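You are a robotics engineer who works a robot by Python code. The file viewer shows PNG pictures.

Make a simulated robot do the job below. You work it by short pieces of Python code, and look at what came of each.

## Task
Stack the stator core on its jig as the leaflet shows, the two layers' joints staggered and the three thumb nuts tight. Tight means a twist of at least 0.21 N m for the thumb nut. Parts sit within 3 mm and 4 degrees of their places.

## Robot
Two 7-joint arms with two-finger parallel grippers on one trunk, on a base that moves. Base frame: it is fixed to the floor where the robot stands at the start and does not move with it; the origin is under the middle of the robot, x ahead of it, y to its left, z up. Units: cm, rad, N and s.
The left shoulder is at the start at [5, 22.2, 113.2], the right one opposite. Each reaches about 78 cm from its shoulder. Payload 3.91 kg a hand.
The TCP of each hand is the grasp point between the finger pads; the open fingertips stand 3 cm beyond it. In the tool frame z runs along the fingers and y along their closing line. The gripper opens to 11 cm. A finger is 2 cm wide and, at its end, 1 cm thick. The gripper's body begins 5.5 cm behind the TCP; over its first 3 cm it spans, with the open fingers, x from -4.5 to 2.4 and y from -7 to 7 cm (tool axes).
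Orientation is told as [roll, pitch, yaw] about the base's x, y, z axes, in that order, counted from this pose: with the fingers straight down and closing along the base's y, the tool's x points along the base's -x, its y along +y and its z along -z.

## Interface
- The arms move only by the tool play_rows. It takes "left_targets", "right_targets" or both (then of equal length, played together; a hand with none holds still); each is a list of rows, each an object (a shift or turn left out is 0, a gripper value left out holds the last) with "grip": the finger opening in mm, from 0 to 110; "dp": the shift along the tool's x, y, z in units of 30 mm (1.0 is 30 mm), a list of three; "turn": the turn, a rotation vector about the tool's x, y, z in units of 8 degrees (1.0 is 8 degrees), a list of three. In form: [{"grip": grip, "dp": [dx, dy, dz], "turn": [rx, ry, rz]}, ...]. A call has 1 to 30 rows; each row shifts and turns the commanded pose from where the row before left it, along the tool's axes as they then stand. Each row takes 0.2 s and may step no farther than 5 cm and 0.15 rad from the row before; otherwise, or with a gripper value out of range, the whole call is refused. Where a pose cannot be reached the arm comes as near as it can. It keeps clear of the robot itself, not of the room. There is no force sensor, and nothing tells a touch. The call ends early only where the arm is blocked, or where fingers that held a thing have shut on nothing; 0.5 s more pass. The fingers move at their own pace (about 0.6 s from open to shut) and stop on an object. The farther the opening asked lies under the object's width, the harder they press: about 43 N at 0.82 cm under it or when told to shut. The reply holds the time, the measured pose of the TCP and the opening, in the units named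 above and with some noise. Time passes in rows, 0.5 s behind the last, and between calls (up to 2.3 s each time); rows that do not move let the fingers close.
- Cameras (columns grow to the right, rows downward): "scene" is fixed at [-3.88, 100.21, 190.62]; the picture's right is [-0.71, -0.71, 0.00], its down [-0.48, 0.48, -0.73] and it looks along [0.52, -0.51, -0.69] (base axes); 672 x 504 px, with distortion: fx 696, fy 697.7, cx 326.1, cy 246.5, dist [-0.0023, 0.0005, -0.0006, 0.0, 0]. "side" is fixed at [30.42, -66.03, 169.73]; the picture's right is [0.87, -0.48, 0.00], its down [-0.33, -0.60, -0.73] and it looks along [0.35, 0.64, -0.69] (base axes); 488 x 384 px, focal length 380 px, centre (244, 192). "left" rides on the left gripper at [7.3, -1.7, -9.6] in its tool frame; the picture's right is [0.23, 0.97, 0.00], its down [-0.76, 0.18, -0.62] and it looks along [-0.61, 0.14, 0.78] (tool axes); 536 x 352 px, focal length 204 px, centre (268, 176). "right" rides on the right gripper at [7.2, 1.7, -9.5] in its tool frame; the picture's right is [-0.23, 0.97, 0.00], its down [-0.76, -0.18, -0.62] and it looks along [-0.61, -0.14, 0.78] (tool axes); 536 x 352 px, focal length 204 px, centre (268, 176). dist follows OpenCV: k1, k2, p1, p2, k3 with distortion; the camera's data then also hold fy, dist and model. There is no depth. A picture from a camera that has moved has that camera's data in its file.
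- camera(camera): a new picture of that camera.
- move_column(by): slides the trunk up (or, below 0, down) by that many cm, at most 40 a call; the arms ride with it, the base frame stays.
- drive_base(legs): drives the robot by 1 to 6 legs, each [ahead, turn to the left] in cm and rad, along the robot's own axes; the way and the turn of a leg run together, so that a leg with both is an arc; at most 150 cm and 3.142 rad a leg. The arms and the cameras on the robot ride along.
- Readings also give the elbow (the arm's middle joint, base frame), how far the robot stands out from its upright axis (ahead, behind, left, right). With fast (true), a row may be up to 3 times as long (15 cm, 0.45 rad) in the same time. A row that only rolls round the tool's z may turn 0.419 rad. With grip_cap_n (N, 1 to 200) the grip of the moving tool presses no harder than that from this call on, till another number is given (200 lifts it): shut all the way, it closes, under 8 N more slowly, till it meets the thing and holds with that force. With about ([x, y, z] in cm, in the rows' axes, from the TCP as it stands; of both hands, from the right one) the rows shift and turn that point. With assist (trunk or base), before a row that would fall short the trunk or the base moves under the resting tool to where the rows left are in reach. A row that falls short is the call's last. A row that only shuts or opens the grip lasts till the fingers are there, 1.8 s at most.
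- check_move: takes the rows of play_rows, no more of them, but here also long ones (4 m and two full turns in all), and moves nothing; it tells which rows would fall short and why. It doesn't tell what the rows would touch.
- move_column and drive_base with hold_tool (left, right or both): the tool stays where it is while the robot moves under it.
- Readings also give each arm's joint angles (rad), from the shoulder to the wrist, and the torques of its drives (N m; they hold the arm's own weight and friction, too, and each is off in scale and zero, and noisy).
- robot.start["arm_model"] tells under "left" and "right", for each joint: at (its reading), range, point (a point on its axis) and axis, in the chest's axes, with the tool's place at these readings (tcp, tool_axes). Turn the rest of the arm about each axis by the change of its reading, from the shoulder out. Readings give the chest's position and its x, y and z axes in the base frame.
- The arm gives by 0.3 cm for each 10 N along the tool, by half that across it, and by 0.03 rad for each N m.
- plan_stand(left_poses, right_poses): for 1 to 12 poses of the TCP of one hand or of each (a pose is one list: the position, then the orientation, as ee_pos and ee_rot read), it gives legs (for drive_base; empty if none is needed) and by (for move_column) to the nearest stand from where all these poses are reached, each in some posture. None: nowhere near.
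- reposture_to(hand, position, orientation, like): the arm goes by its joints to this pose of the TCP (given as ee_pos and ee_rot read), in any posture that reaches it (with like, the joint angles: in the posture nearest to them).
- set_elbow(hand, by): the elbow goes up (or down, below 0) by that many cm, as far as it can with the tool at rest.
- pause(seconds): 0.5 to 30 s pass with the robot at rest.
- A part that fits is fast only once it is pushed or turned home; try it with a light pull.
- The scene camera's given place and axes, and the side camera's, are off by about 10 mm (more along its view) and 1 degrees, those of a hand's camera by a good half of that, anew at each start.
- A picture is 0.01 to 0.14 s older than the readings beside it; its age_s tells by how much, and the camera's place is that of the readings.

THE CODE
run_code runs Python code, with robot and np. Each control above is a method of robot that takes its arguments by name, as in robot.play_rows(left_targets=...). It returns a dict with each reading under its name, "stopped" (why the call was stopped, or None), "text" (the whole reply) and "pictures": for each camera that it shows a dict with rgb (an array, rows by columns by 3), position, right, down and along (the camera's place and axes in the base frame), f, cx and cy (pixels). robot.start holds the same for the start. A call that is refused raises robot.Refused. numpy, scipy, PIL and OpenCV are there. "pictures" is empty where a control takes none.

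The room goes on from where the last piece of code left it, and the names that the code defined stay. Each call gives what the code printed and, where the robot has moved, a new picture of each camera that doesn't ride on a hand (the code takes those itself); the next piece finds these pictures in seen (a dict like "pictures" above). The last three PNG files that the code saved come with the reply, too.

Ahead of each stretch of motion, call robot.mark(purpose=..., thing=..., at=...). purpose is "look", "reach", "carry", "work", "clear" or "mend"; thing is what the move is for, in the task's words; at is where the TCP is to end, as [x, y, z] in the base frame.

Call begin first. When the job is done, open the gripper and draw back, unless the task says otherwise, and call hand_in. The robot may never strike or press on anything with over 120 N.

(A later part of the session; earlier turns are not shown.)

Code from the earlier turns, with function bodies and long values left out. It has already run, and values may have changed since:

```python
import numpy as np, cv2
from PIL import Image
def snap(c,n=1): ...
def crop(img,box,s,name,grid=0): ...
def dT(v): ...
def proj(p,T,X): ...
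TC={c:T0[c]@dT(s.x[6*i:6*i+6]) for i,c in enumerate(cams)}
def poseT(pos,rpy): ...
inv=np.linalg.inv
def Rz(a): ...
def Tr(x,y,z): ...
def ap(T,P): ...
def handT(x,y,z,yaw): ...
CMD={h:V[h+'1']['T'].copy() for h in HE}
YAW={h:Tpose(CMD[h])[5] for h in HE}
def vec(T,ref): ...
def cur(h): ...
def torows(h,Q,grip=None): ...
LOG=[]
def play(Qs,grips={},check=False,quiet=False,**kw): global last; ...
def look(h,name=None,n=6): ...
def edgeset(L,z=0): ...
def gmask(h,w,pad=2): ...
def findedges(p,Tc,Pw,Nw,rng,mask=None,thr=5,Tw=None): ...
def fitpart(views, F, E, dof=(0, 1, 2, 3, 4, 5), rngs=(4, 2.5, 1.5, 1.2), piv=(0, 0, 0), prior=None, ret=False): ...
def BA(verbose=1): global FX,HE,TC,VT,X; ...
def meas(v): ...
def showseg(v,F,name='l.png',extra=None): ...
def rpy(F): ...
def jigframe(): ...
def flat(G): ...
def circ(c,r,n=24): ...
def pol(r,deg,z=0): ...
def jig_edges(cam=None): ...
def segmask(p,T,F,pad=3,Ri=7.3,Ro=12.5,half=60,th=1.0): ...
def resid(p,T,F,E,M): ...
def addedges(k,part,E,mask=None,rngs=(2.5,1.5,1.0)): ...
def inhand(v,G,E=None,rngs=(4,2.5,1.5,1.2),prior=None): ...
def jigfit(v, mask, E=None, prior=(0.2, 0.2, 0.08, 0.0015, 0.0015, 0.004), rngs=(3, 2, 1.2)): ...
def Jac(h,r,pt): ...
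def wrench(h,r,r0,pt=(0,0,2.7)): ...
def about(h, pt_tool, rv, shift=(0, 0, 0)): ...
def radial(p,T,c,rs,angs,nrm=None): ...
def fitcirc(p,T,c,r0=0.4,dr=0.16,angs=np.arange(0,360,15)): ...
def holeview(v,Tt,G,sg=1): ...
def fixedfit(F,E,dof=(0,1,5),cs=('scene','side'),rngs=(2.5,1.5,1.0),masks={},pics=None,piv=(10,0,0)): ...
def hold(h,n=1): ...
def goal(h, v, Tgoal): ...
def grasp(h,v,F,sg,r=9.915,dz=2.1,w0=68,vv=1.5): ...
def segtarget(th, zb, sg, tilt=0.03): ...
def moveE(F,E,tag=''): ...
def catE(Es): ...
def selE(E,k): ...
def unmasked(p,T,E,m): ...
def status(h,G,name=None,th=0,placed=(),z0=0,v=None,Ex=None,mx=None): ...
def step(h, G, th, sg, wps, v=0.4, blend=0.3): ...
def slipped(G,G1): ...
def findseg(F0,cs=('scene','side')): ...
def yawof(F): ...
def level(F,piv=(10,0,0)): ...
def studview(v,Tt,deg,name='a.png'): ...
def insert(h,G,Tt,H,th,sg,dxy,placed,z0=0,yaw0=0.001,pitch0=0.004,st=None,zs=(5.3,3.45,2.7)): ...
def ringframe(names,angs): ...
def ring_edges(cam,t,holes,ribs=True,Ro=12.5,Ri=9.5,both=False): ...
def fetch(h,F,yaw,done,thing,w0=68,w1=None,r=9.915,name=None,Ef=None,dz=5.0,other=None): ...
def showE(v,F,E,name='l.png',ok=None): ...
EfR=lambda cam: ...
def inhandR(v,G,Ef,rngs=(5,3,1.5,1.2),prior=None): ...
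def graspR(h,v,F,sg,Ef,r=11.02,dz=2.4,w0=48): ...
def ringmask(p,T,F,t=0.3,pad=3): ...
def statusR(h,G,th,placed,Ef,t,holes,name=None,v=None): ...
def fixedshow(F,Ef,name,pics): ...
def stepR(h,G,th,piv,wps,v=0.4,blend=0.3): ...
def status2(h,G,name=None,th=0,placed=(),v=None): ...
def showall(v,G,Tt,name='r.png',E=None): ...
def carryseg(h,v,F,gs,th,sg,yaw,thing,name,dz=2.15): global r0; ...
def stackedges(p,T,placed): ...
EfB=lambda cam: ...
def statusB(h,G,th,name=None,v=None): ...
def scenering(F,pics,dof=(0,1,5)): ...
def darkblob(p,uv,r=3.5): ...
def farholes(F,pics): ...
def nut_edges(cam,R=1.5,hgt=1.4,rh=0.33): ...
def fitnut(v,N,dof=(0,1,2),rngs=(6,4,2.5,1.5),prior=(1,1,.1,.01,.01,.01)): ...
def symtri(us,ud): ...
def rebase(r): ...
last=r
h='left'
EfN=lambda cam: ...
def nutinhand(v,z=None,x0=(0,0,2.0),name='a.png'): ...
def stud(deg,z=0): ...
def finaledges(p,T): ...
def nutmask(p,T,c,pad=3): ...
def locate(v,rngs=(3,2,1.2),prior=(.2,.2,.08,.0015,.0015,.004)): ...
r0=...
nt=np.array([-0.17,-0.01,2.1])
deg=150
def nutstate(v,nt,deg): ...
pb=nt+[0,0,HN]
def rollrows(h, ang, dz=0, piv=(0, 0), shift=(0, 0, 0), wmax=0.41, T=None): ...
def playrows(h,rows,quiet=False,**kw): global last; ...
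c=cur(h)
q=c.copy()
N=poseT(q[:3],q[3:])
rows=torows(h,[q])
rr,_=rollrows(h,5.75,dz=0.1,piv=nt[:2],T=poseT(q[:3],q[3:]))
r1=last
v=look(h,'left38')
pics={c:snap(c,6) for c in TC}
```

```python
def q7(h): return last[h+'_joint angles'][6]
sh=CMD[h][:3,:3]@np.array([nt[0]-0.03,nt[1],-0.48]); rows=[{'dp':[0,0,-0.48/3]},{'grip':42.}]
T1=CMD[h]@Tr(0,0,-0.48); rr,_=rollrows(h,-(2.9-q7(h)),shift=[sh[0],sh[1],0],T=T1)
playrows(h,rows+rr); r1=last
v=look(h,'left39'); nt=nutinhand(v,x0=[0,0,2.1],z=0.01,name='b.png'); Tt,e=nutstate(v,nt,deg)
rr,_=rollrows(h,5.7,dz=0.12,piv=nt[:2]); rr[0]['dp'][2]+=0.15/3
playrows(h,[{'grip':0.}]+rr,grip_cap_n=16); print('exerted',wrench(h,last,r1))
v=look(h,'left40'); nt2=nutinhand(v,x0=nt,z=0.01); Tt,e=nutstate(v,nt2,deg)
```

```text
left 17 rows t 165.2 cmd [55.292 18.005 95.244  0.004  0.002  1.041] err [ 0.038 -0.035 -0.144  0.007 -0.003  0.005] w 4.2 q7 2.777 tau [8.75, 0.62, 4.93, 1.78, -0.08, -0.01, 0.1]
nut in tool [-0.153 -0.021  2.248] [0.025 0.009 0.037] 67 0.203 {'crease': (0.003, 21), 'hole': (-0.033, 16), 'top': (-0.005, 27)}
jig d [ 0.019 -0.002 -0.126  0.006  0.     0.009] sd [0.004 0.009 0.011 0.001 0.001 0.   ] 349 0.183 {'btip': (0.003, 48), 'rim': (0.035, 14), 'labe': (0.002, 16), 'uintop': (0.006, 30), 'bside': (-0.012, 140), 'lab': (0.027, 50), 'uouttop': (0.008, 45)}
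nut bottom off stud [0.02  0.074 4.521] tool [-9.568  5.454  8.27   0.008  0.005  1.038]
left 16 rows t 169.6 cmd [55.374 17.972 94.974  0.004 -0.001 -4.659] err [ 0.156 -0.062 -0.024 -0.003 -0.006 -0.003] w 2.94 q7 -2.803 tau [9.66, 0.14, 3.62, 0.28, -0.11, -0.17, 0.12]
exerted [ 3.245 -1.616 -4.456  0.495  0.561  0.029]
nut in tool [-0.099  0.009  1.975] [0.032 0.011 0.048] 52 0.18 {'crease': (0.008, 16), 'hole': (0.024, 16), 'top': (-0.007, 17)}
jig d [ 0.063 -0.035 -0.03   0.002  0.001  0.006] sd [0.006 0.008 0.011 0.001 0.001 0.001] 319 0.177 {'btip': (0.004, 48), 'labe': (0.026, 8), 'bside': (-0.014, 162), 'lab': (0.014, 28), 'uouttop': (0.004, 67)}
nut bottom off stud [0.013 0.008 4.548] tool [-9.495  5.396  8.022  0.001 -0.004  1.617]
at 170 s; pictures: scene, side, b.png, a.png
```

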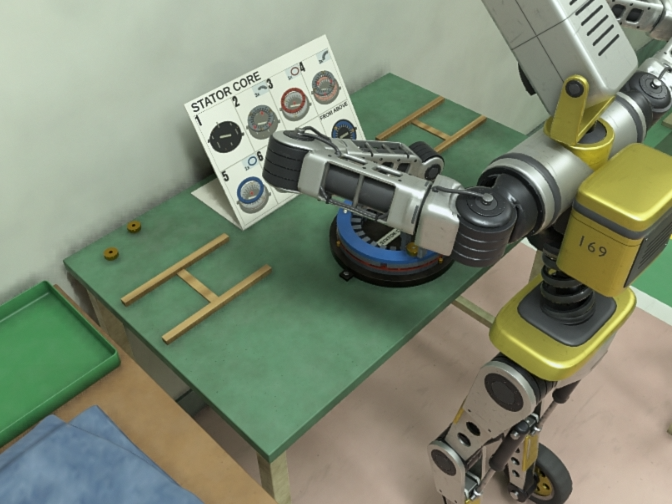

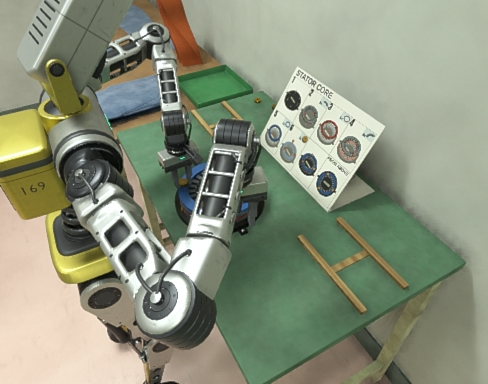

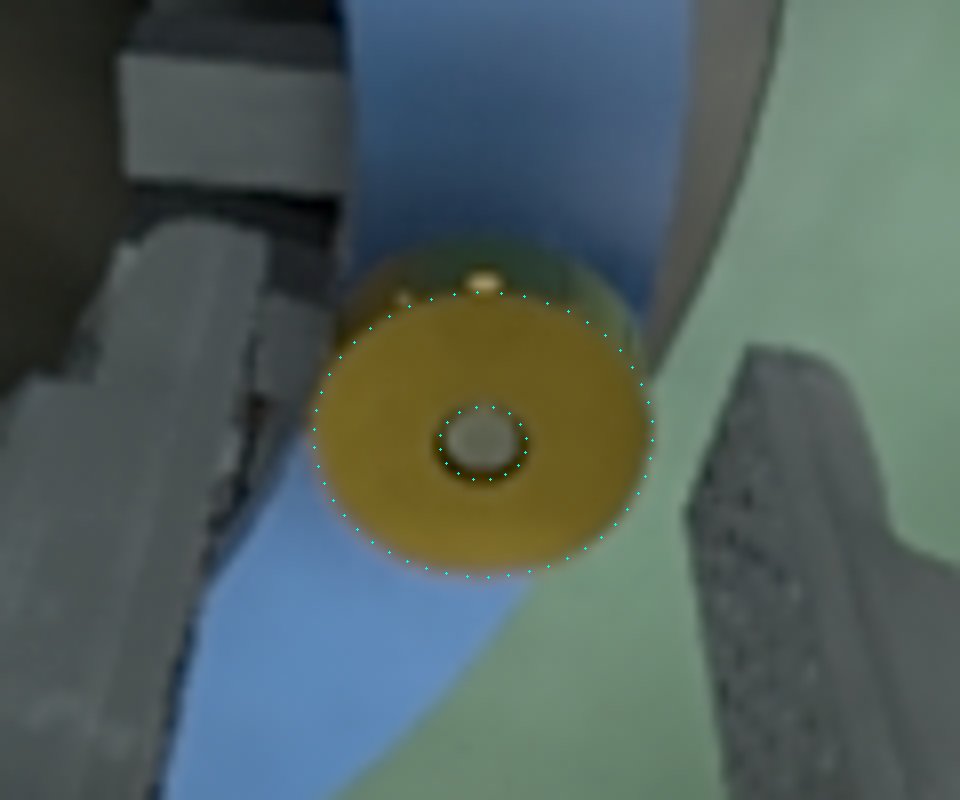

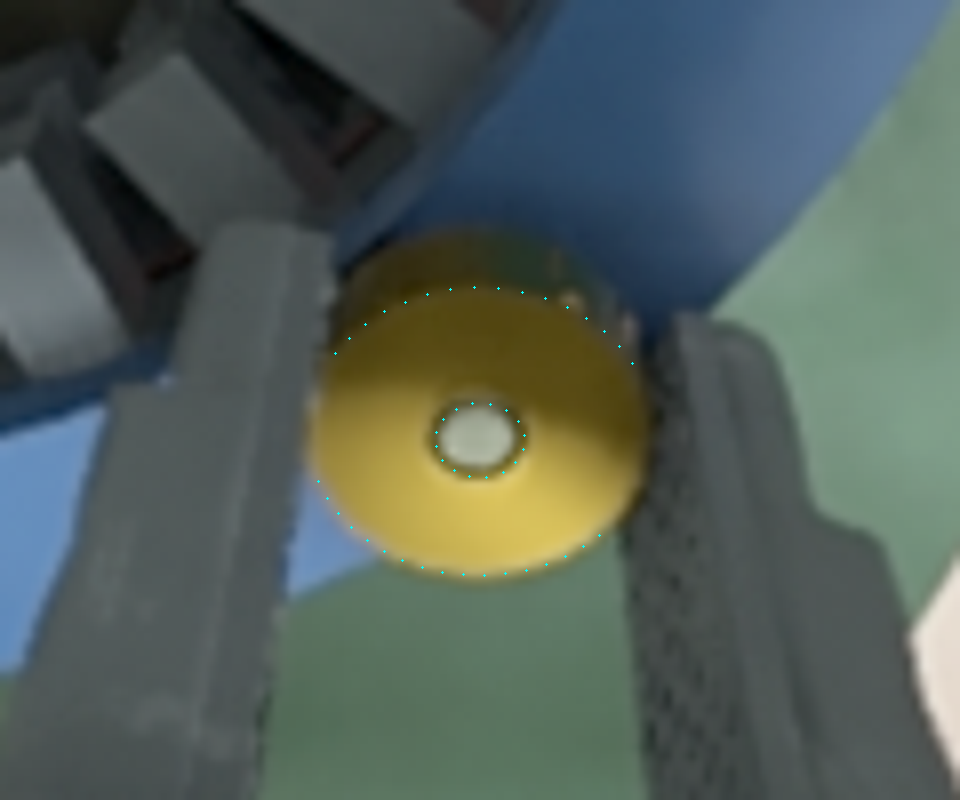

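```python
def stroke(h,deg,shift=(0,0,0),ang=5.75,dz=0.11,cap=16,name='a.png'):
    rr,_=rollrows(h,-(2.93-q7(h)),shift=shift)
    playrows(h,[{'grip':42.}]+rr,quiet=True); ra=last
    rr,_=rollrows(h,min(ang,q7(h)+2.97),dz=dz,piv=(-0.04,0))
    playrows(h,[{'grip':0.}]+rr,grip_cap_n=cap); print('  free tau7',ra[h+'_joint torques'][6],'exerted',wrench(h,last,ra))
    v=look(h); n=nutinhand(v,x0=[-0.05,0,2.05],z=0.02,name=name); Tt,e=nutstate(v,n,deg)
    return v,n,Tt,e,last[h+'_joint torques'][6]
sh=[-0.03,0.08,0.05]
for k in range(3):
    v,nt,Tt,e,t7=stroke(h,deg,sh,name='abc'[k]+'.png'); sh=[0,0,0]
    if t7<-0.06 or last['stopped']: break
```

```text
left 17 rows t 178.7 cmd [55.364 18.047 94.914  0.004 -0.001 -4.676] err [ 0.076 -0.007 -0.294 -0.003 -0.    -0.003] w 2.72 q7 -2.812 tau [9.09, 0.18, 3.76, 1.33, 0.42, -0.43, 0.16]
  free tau7 0.13 exerted [ 1.862  1.487 -1.43   0.196  0.71   0.044]
nut in tool [-0.107  0.034  1.889] [0.035 0.011 0.054] 47 0.247 {'crease': (-0.001, 13), 'hole': (-0.001, 16), 'top': (0.003, 15)}
jig d [ 0.038  0.013 -0.104  0.001  0.003  0.005] sd [0.006 0.008 0.012 0.001 0.001 0.001] 319 0.174 {'btip': (0.005, 47), 'labe': (0.02, 8), 'bside': (-0.014, 160), 'lab': (0.01, 29), 'uouttop': (0.002, 69)}
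nut bottom off stud [-0.012  0.008  4.405] tool [-9.507  5.399  7.794 -0.002 -0.001  1.6  ]
left 17 rows t 188.4 cmd [55.384 18.043 94.803  0.004 -0.001 -4.684] err [-0.044 -0.053 -0.263 -0.001 -0.002 -0.003] w 2.77 q7 -2.822 tau [9.0, 0.77, 3.48, 1.54, 0.52, -0.19, 0.17]
  free tau7 0.17 exerted [ 1.254  0.967 -2.491  0.131  0.758  0.015]
nut in tool [-0.107  0.01   1.827] [0.031 0.014 0.047] 49 0.199 {'crease': (0.003, 15), 'hole': (-0.037, 15), 'top': (-0.004, 16)}
jig d [-0.047  0.045 -0.053  0.001  0.002  0.006] sd [0.006 0.008 0.012 0.001 0.001 0.001] 315 0.167 {'btip': (0.005, 48), 'labe': (0.018, 8), 'bside': (-0.014, 158), 'lab': (0.011, 29), 'uouttop': (0.003, 66)}
nut bottom off stud [0.009 0.003 4.307] tool [-9.503  5.389  7.633  0.001 -0.002  1.591]
left 17 rows t 197.2 cmd [55.404 18.038 94.693  0.004 -0.001 -4.682] err [ 0.096 -0.108 -0.253 -0.003 -0.006  0.004] w 2.81 q7 -2.806 tau [8.91, -0.62, 3.24, 1.7, 0.49, -0.16, -0.16]
  free tau7 0.1 exerted [-0.163  0.541 -3.198  0.205  0.579 -0.245]
nut in tool [-0.092  0.012  1.837] [0.031 0.012 0.049] 48 0.172 {'crease': (0.001, 14), 'hole': (-0.045, 16), 'top': (0.004, 15)}
jig d [ 0.027 -0.016  0.013  0.002  0.002  0.005] sd [0.006 0.009 0.012 0.001 0.001 0.001] 312 0.17 {'btip': (0.008, 47), 'labe': (0.02, 8), 'bside': (-0.014, 157), 'lab': (0.01, 28), 'uouttop': (0.005, 66)}
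nut bottom off stud [0.008 0.032 4.176] tool [-9.509  5.424  7.512 -0.001 -0.005  1.602]
at 197 s; pictures: scene, side, a.png, b.png, c.png
```

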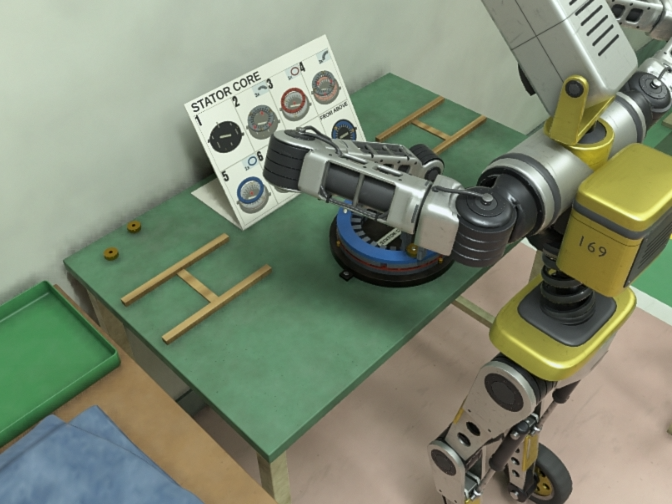

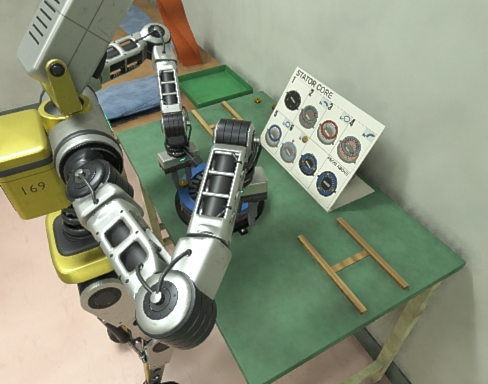

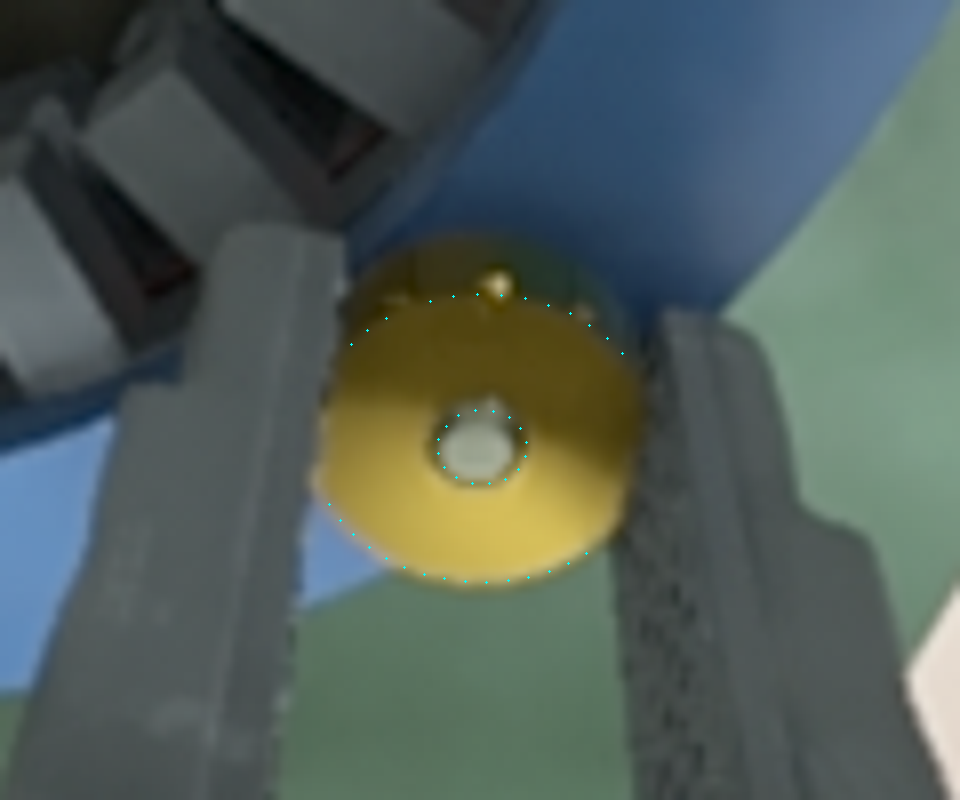

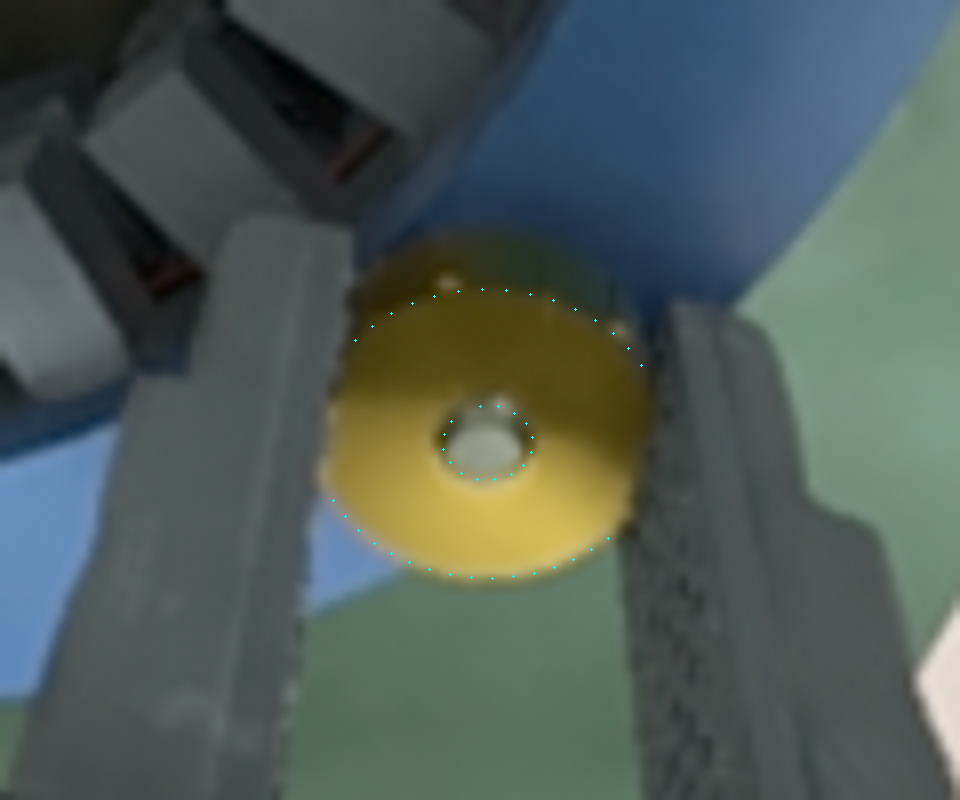

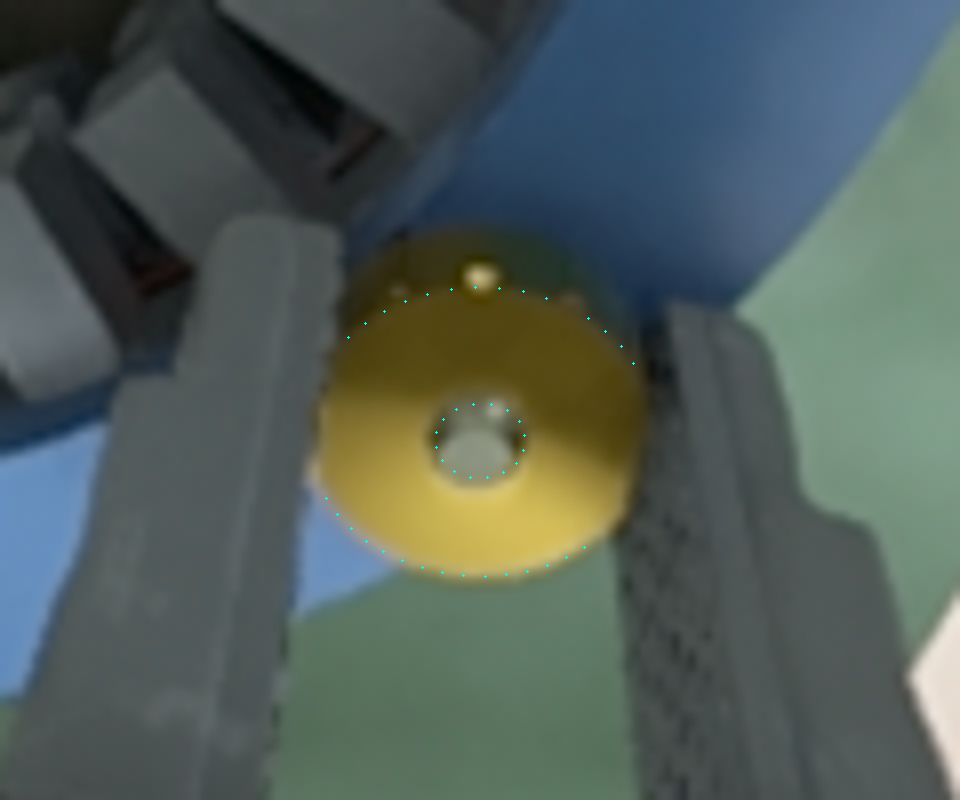

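```python
r=robot.camera(camera='left'); print(r.keys()); print(r['text'][:600])
v=look('left'); Image.fromarray(v['p']['rgb']).resize((1072,704),Image.LANCZOS).save('a.png')
print([ (round(x['t'],1),x['left_joint angles'][6],x['left_joint torques'][6],x['left_grip_width']) for x in LOG[-16:]])
```

```text
dict_keys(['stopped', 'text', 'taken', 'pictures'])
taken
[(144.6, -0.716, 0.1, 5.05), (149.3, 1.309, 0.01, 5.05), (151.3, 1.33, 0.1, 2.89), (154.6, 2.958, 0.07, 2.89), (155.9, 2.958, 0.12, 2.89), (159.6, -2.684, 0.06, 2.89), (160.2, -2.693, 0.16, 2.89), (161.3, -2.691, 0.09, 2.89), (165.2, 2.777, 0.1, 4.2), (169.6, -2.803, 0.12, 2.94), (173.4, 2.801, 0.13, 4.24), (178.7, -2.812, 0.16, 2.72), (182.9, 2.784, 0.17, 4.22), (188.4, -2.822, 0.17, 2.77), (192.4, 2.787, 0.1, 4.25), (197.2, -2.806, -0.16, 2.81)]
at 197 s; pictures: a.png
```

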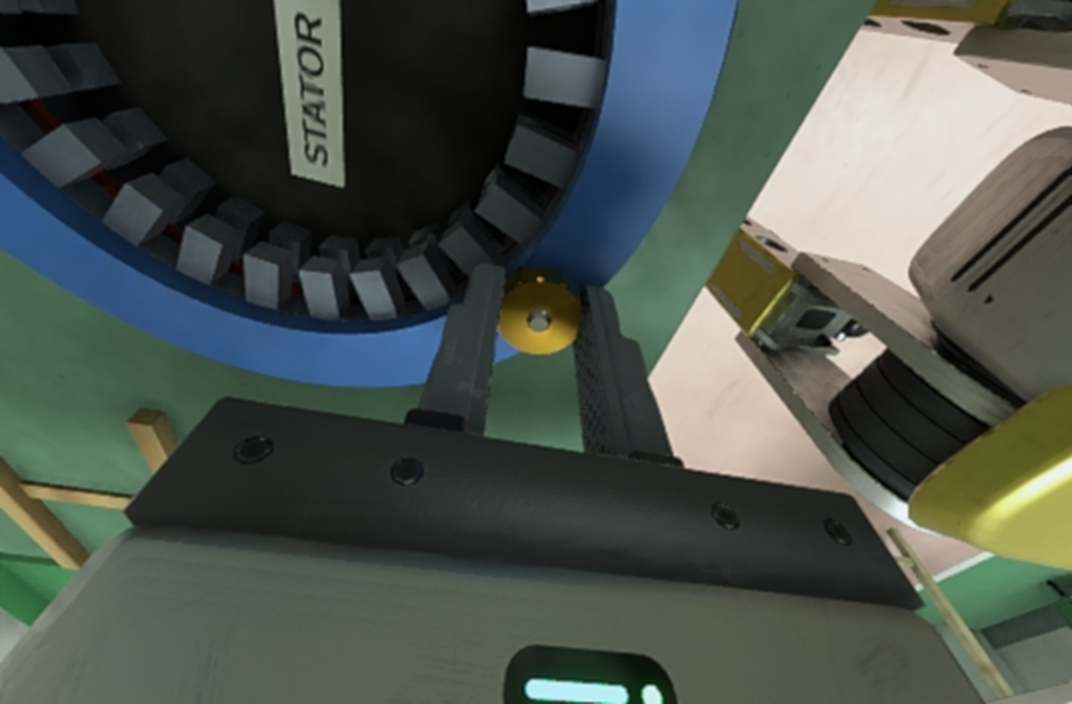

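```python
v0=v
robot.mark(purpose='work',thing='thumb nut',at=[float(a) for a in cur('left')[:3]])
rr,_=rollrows('left',0.14,piv=(-0.04,0))
r=playrows('left',[{'grip':0.}]+rr,grip_cap_n=26)
v=look('left')
a=np.hstack([v0['p']['rgb'][120:200,230:310],v['p']['rgb'][120:200,230:310]]); Image.fromarray((255*(a/255.)**0.6).astype(np.uint8)).resize((1440,720),Image.BICUBIC).save('a.png')
```

```text
left 2 rows t 198.0 cmd [55.398 18.038 94.693  0.004 -0.    -4.822] err [ 0.102 -0.108 -0.253 -0.003 -0.004  0.008] w 2.76 q7 -2.939 tau [9.33, -0.44, 3.42, 1.8, 0.11, 0.02, -0.21]
at 198 s; pictures: scene, side, a.png
```

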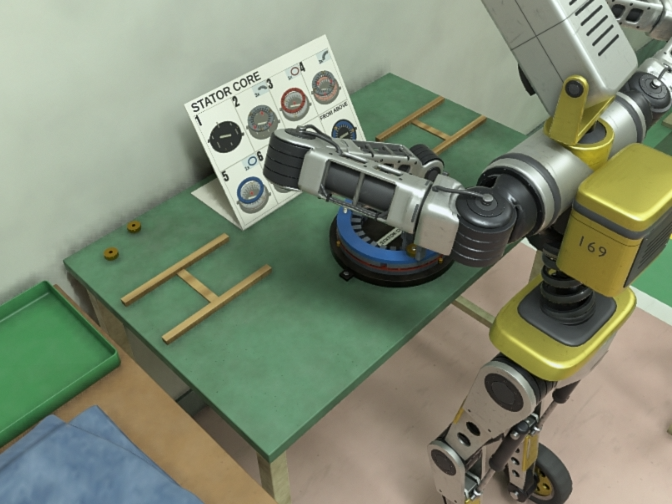

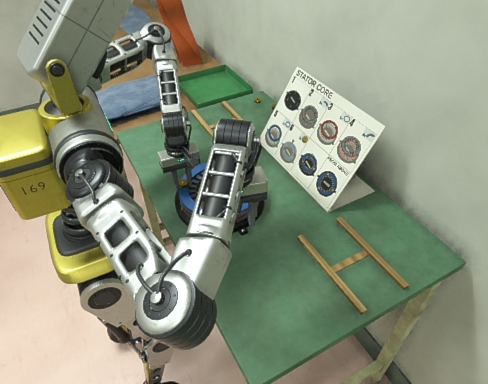

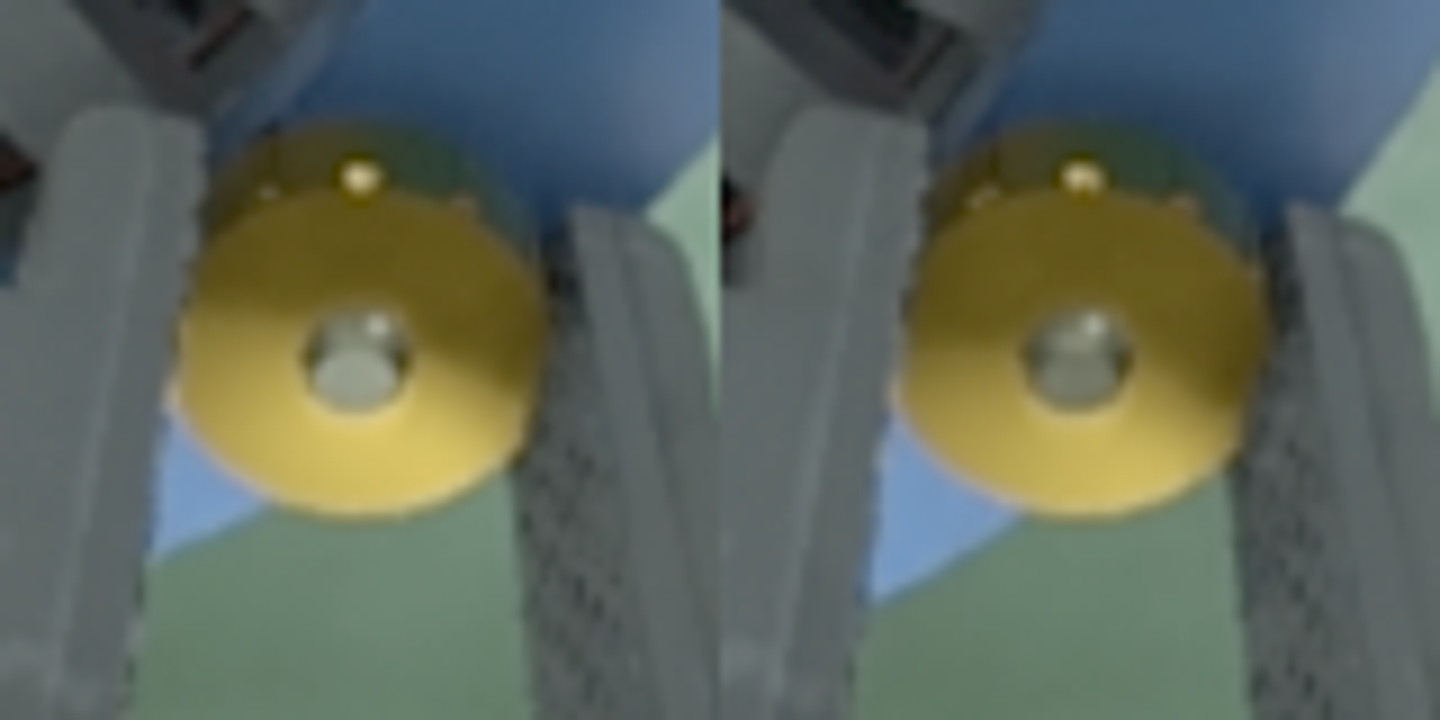

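```python
ts=[]
for i in range(3):
    r=robot.pause(seconds=0.5); last=r; LOG.append(r); ts.append(r['left_joint torques'][6]); print(r['t'],r['left_joint torques'],r['left_ee_rot'],r['left_ee_pos'],r['left_joint angles'][6])
allt=np.array([x['left_joint torques'][6] for x in LOG[:-5]]); print(np.round(allt,2))
```

```text
198.5 [8.48, 0.04, 3.59, 1.21, 0.47, -0.04, -0.21] [-0.002, -0.006, 1.466] [55.5, 17.93, 94.44] -2.943
199.0 [8.42, 0.36, 3.56, 1.58, 0.2, 0.01, -0.06] [-0.002, -0.006, 1.466] [55.5, 17.93, 94.43] -2.944
199.5 [8.62, 0.47, 3.4, 1.53, 0.25, -0.07, 0.09] [-0.002, -0.006, 1.464] [55.49, 17.93, 94.43] -2.944
[ 0.15  0.08  0.08  0.09 -0.13 -0.02  0.03 -0.1   0.1   0.1   0.09  0.03  0.11  0.09  0.08  0.11  0.02  0.11  0.22  0.21  0.15  0.12  0.05  0.12  0.13  0.15
 -0.01  0.01  0.06  0.13  0.13  0.1   0.09  0.09  0.15  0.15  0.06 -0.13  0.01  0.14  0.17  0.09  0.14  0.11  0.13  0.16  0.11  0.1   0.12  0.15  0.12  0.13
  0.1   0.1   0.12  0.11  0.11  0.06  0.11  0.07  0.11  0.1   0.12  0.1   0.12  0.08  0.09  0.12  0.1   0.09  0.08  0.1   0.01  0.1   0.07  0.12  0.06  0.16
  0.09  0.1   0.12  0.13  0.16  0.17  0.17  0.1 ]
at 199 s; pictures: scene, side
```

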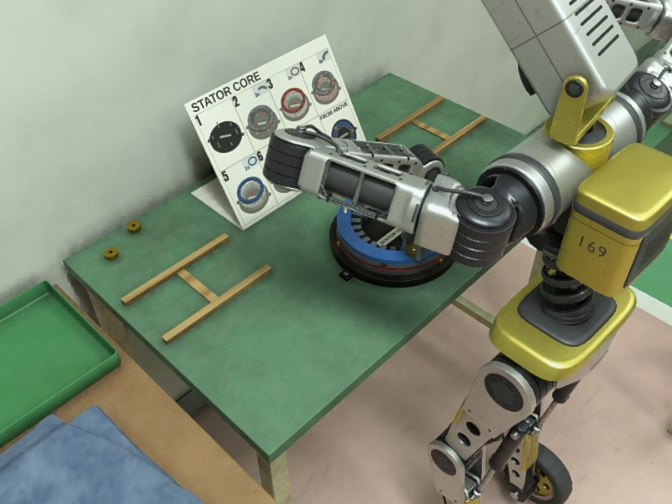

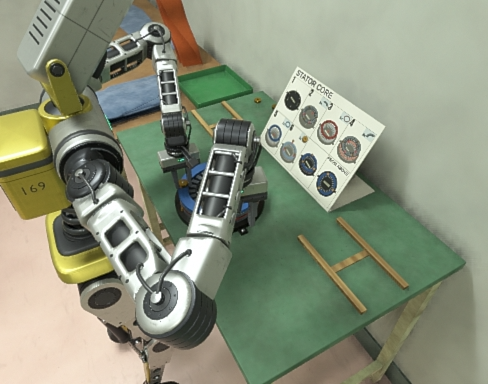

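```python
robot.mark(purpose='work',thing='thumb nut',at=[55.45,18.0,94.8])
rr,_=rollrows(h,-1.6,shift=(0.05,-0.05,0.12))
playrows(h,[{'grip':42.}]+rr); ra=last
v0=look(h); n=nutinhand(v0,x0=[-0.05,0,2.1],z=0.05,name='b.png')
rr,_=rollrows(h,0.2,piv=(-0.04,0))
r=playrows(h,[{'grip':0.}]+rr+rr,grip_cap_n=20)
v=look(h)
def two(v0,v,name='a.png'):
    a=np.hstack([v0['p']['rgb'][120:200,230:310],v['p']['rgb'][120:200,230:310]]); Image.fromarray((255*(a/255.)**0.6).astype(np.uint8)).resize((1440,720),Image.BICUBIC).save(name)
two(v0,v); print(wrench(h,last,ra))
```

```text
left 6 rows t 201.3 cmd [55.448 17.988 94.813 -0.    -0.004 -3.222] err [ 0.002 -0.088 -0.283 -0.007 -0.001  0.001] w 4.26 q7 -1.379 tau [9.48, -0.18, 4.72, 0.85, -0.06, -0.07, 0.12]
nut in tool [ 0.005 -0.057  1.932] [0.023 0.007 0.037] 67 0.175 {'crease': (0.001, 21), 'hole': (-0.029, 16), 'top': (0.001, 27)}
left 3 rows t 203.3 cmd [55.444 17.973 94.813  0.001 -0.004 -3.622] err [ 0.016 -0.083 -0.283 -0.004  0.002  0.006] w 2.88 q7 -1.766 tau [9.94, 0.04, 4.65, 0.93, 0.0, -0.02, -0.2]
[ 0.972  0.886  0.636 -0.183  0.367 -0.308]
at 203 s; pictures: scene, side, b.png, a.png
```

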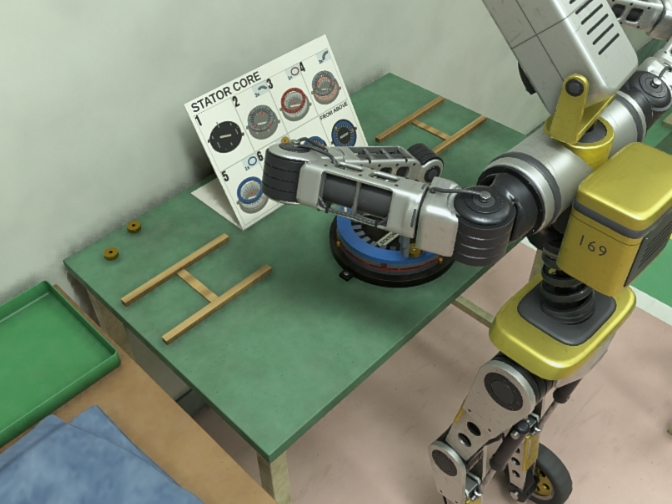

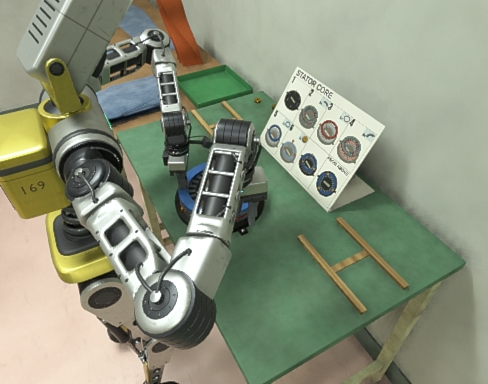

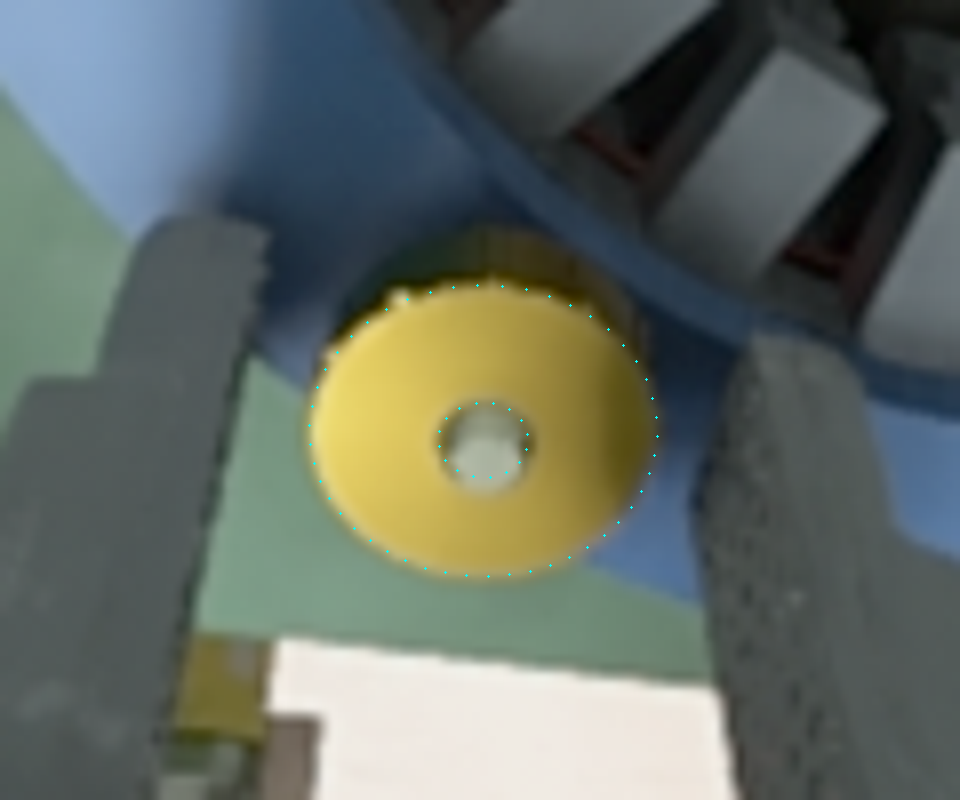

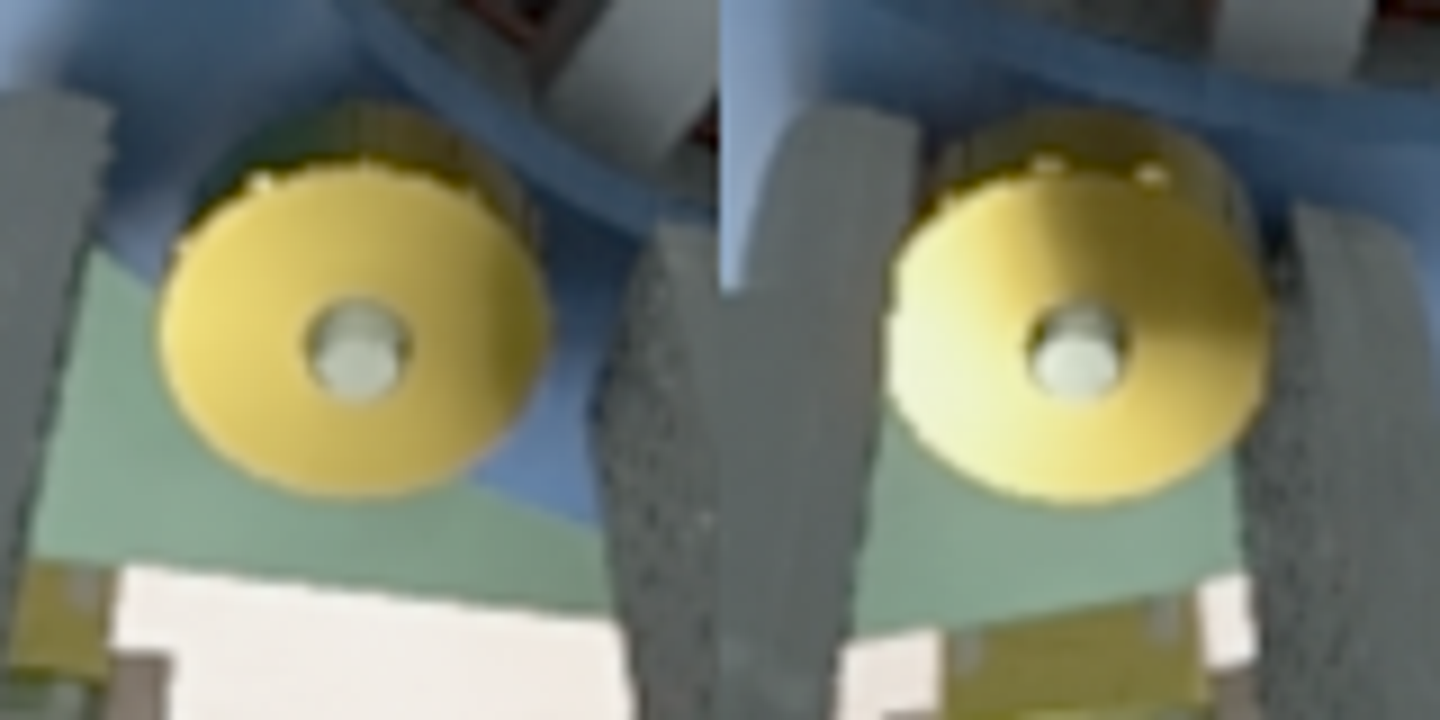

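```python
v0=v
rr,_=rollrows(h,0.16,piv=(-0.04,0))
r=playrows(h,[{'grip':0.}]+rr+rr,grip_cap_n=32)
v=look(h); two(v0,v); print(wrench(h,last,ra))
```

```text
left 3 rows t 204.5 cmd [55.436 17.962 94.813  0.003 -0.003 -3.942] err [ 0.004 -0.092 -0.293 -0.01  -0.004 -0.002] w 2.85 q7 -2.087 tau [9.97, 0.38, 4.54, 1.03, -0.02, 0.23, 0.03]
[ 0.228  1.098  0.05  -0.479  0.193 -0.082]
at 204 s; pictures: scene, side, a.png
```

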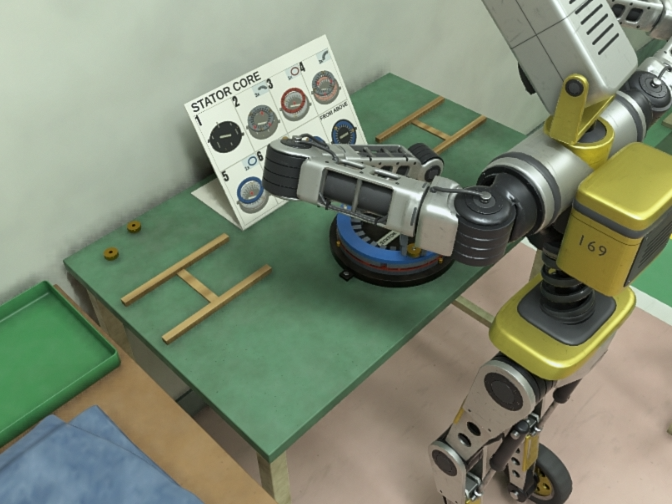

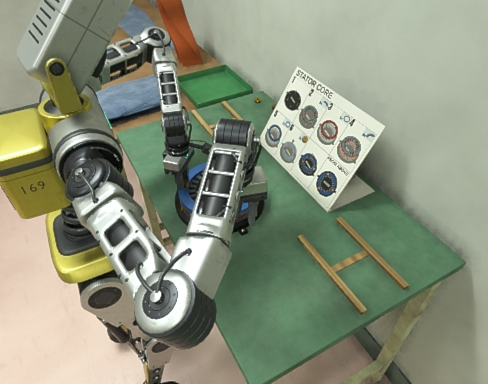

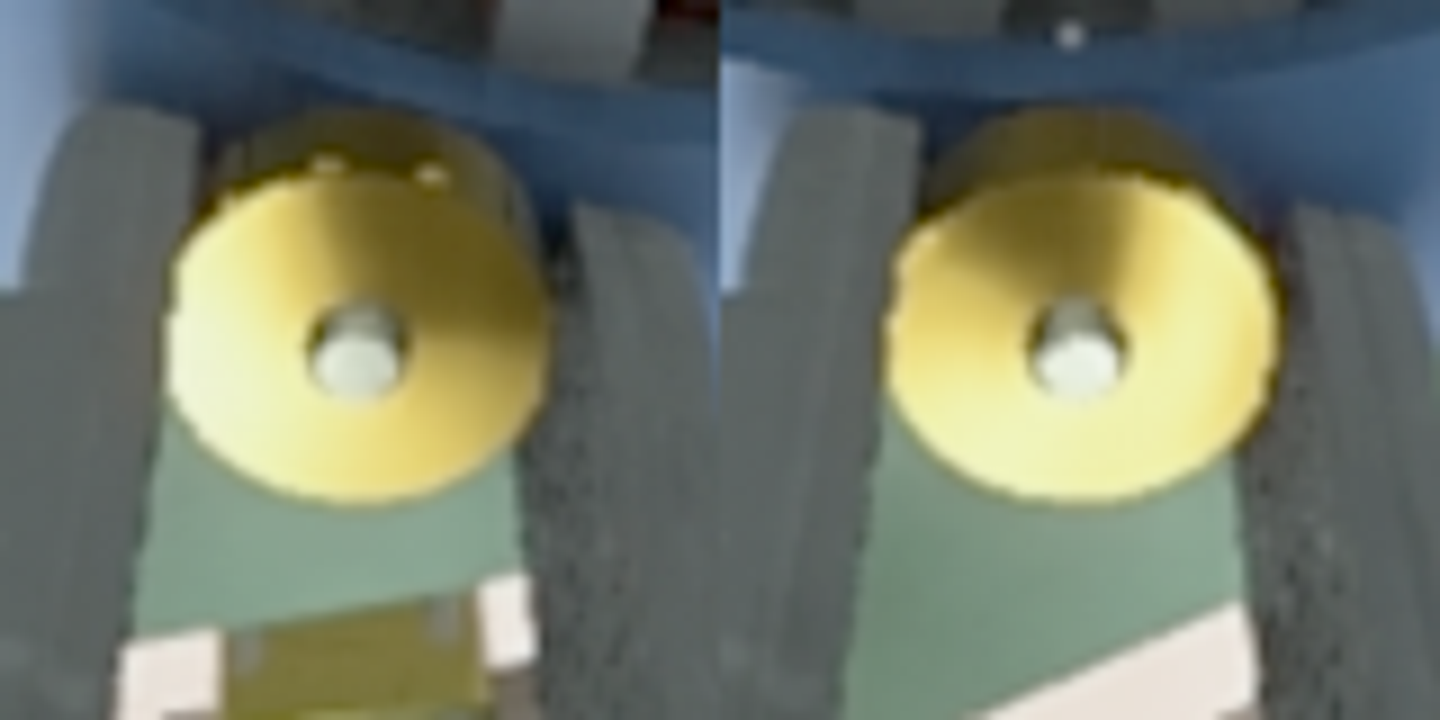

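```python
from scipy.ndimage import map_coordinates
def unwrapnut(v,n,rad=1.5):
    a=np.radians(np.arange(-75,75.1,0.25)); zz=np.arange(-0.3,1.6,0.02)
    A,Z=np.meshgrid(a,zz); P=np.c_[n[0]+rad*np.cos(A.ravel()),n[1]+rad*np.sin(A.ravel()),n[2]+Z.ravel()]
    uv=proj(v['p'],HE[v['c']],P); im=v['p']['rgb'].astype(float)
    return np.dstack([map_coordinates(im[...,k],[uv[:,1],uv[:,0]],order=3).reshape(A.shape) for k in range(3)])
v=look(h,n=24)
n1=nutinhand(v,x0=[0,0,1.95],z=0.02,name='b.png'); n0=nutinhand(v0,x0=[0,0,1.95],z=0.02,name='b.png')
U=np.vstack([unwrapnut(v0,n0),unwrapnut(v,n1)]); U=np.clip((U-8)/50,0,1)*255
Image.fromarray(U.astype(np.uint8)).resize((1202,760),Image.BICUBIC).save('a.png')
for i,x in enumerate(LOG):
    if x['left_joint torques'][6]<0.0 or i>len(LOG)-24: print(i,x['t'],x['left_ee_pos'],x['left_ee_rot'],x['left_grip_width'],x['left_joint angles'][4:],x['left_joint torques'][4:])
```

```text
nut in tool [ 0.012 -0.036  1.873] [0.029 0.011 0.043] 50 0.178 {'crease': (-0.003, 15), 'hole': (-0.033, 16), 'top': (0.001, 16)}
nut in tool [-0.002 -0.049  1.879] [0.035 0.01  0.049] 50 0.18 {'crease': (0.007, 15), 'hole': (-0.02, 16), 'top': (0.002, 16)}
4 17.7 [74.87, 12.75, 93.8] [0.005, -0.001, -1.573] 5.18 [1.449, -1.667, -0.386] [-0.6, 0.79, -0.13]
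5 18.8 [74.88, 12.64, 93.97] [-0.001, -0.004, -1.576] 5.18 [1.456, -1.672, -0.384] [-0.58, -0.18, -0.02]
7 21.5 [74.91, 12.84, 93.89] [0.001, -0.088, -1.575] 5.16 [1.459, -1.616, -0.394] [-0.17, 0.26, -0.1]
26 60.6 [59.75, 4.07, 93.68] [0.013, 0.039, 2.617] 5.12 [1.435, -1.651, -1.911] [0.88, 0.01, -0.01]
37 80.2 [59.45, 2.93, 91.94] [0.0, -0.017, 2.613] 2.95 [1.477, -1.623, -1.932] [-0.22, 0.19, -0.13]
71 144.6 [60.11, 52.9, 104.17] [-0.004, -0.002, -1.202] 5.05 [1.733, -1.888, -0.716] [0.02, -0.01, 0.1]
72 149.3 [50.74, 36.32, 91.16] [0.006, 0.002, -0.001] 5.05 [0.979, -1.299, 1.309] [0.12, 0.06, 0.01]
73 151.3 [50.04, 36.48, 88.58] [0.0, -0.005, -0.001] 2.89 [0.876, -1.236, 1.33] [0.02, 0.05, 0.1]
74 154.6 [55.48, 18.03, 96.77] [-0.005, -0.003, 1.199] 2.89 [1.251, -1.625, 2.958] [0.11, -0.05, 0.07]
75 155.9 [55.27, 17.78, 96.09] [-0.002, -0.007, 1.199] 2.89 [1.234, -1.621, 2.958] [0.4, -0.1, 0.12]
76 159.6 [55.33, 17.86, 95.66] [-0.001, -0.006, 1.738] 2.89 [1.393, -1.215, -2.684] [0.08, 0.35, 0.06]
77 160.2 [55.3, 17.83, 95.34] [0.005, -0.002, 1.736] 2.89 [1.386, -1.206, -2.693] [0.12, 0.37, 0.16]
78 161.3 [55.47, 17.8, 95.21] [0.0, -0.003, 1.738] 2.89 [1.382, -1.208, -2.691] [0.08, 1.11, 0.09]
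79 165.2 [55.33, 17.97, 95.1] [0.011, -0.001, 1.046] 4.2 [1.208, -1.625, 2.777] [-0.08, -0.01, 0.1]
80 169.6 [55.53, 17.91, 94.95] [0.001, -0.007, 1.621] 2.94 [1.386, -1.18, -2.803] [-0.11, -0.17, 0.12]
81 173.4 [55.3, 18.05, 94.86] [0.009, -0.003, 1.075] 4.24 [1.192, -1.625, 2.801] [-0.05, -0.03, 0.13]
82 178.7 [55.44, 18.04, 94.62] [0.001, -0.001, 1.604] 2.72 [1.377, -1.164, -2.812] [0.42, -0.43, 0.16]
83 182.9 [55.41, 18.11, 94.6] [0.01, -0.001, 1.065] 4.22 [1.189, -1.628, 2.784] [-0.05, -0.02, 0.17]
84 188.4 [55.34, 17.99, 94.54] [0.003, -0.003, 1.596] 2.77 [1.379, -1.162, -2.822] [0.52, -0.19, 0.17]
85 192.4 [55.45, 18.03, 94.57] [0.01, 0.002, 1.068] 4.25 [1.183, -1.623, 2.787] [-0.08, -0.06, 0.1]
86 197.2 [55.5, 17.93, 94.44] [0.001, -0.007, 1.605] 2.81 [1.372, -1.162, -2.806] [0.49, -0.16, -0.16]
87 198.0 [55.5, 17.93, 94.44] [0.001, -0.004, 1.469] 2.76 [1.372, -1.155, -2.939] [0.11, 0.02, -0.21]
88 198.5 [55.5, 17.93, 94.44] [-0.002, -0.006, 1.466] 2.76 [1.372, -1.154, -2.943] [0.47, -0.04, -0.21]
89 199.0 [55.5, 17.93, 94.43] [-0.002, -0.006, 1.466] 2.76 [1.37, -1.154, -2.944] [0.2, 0.01, -0.06]
90 199.5 [55.49, 17.93, 94.43] [-0.002, -0.006, 1.464] 2.76 [1.37, -1.154, -2.944] [0.25, -0.07, 0.09]
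91 201.3 [55.45, 17.9, 94.53] [-0.007, -0.005, 3.062] 4.26 [1.337, -1.26, -1.379] [-0.06, -0.07, 0.12]
92 203.3 [55.46, 17.89, 94.53] [-0.003, -0.002, 2.667] 2.88 [1.342, -1.236, -1.766] [0.0, -0.02, -0.2]
93 204.5 [55.44, 17.87, 94.52] [-0.007, -0.007, 2.339] 2.85 [1.353, -1.22, -2.087] [-0.02, 0.23, 0.03]
at 204 s; pictures: b.png, a.png
```

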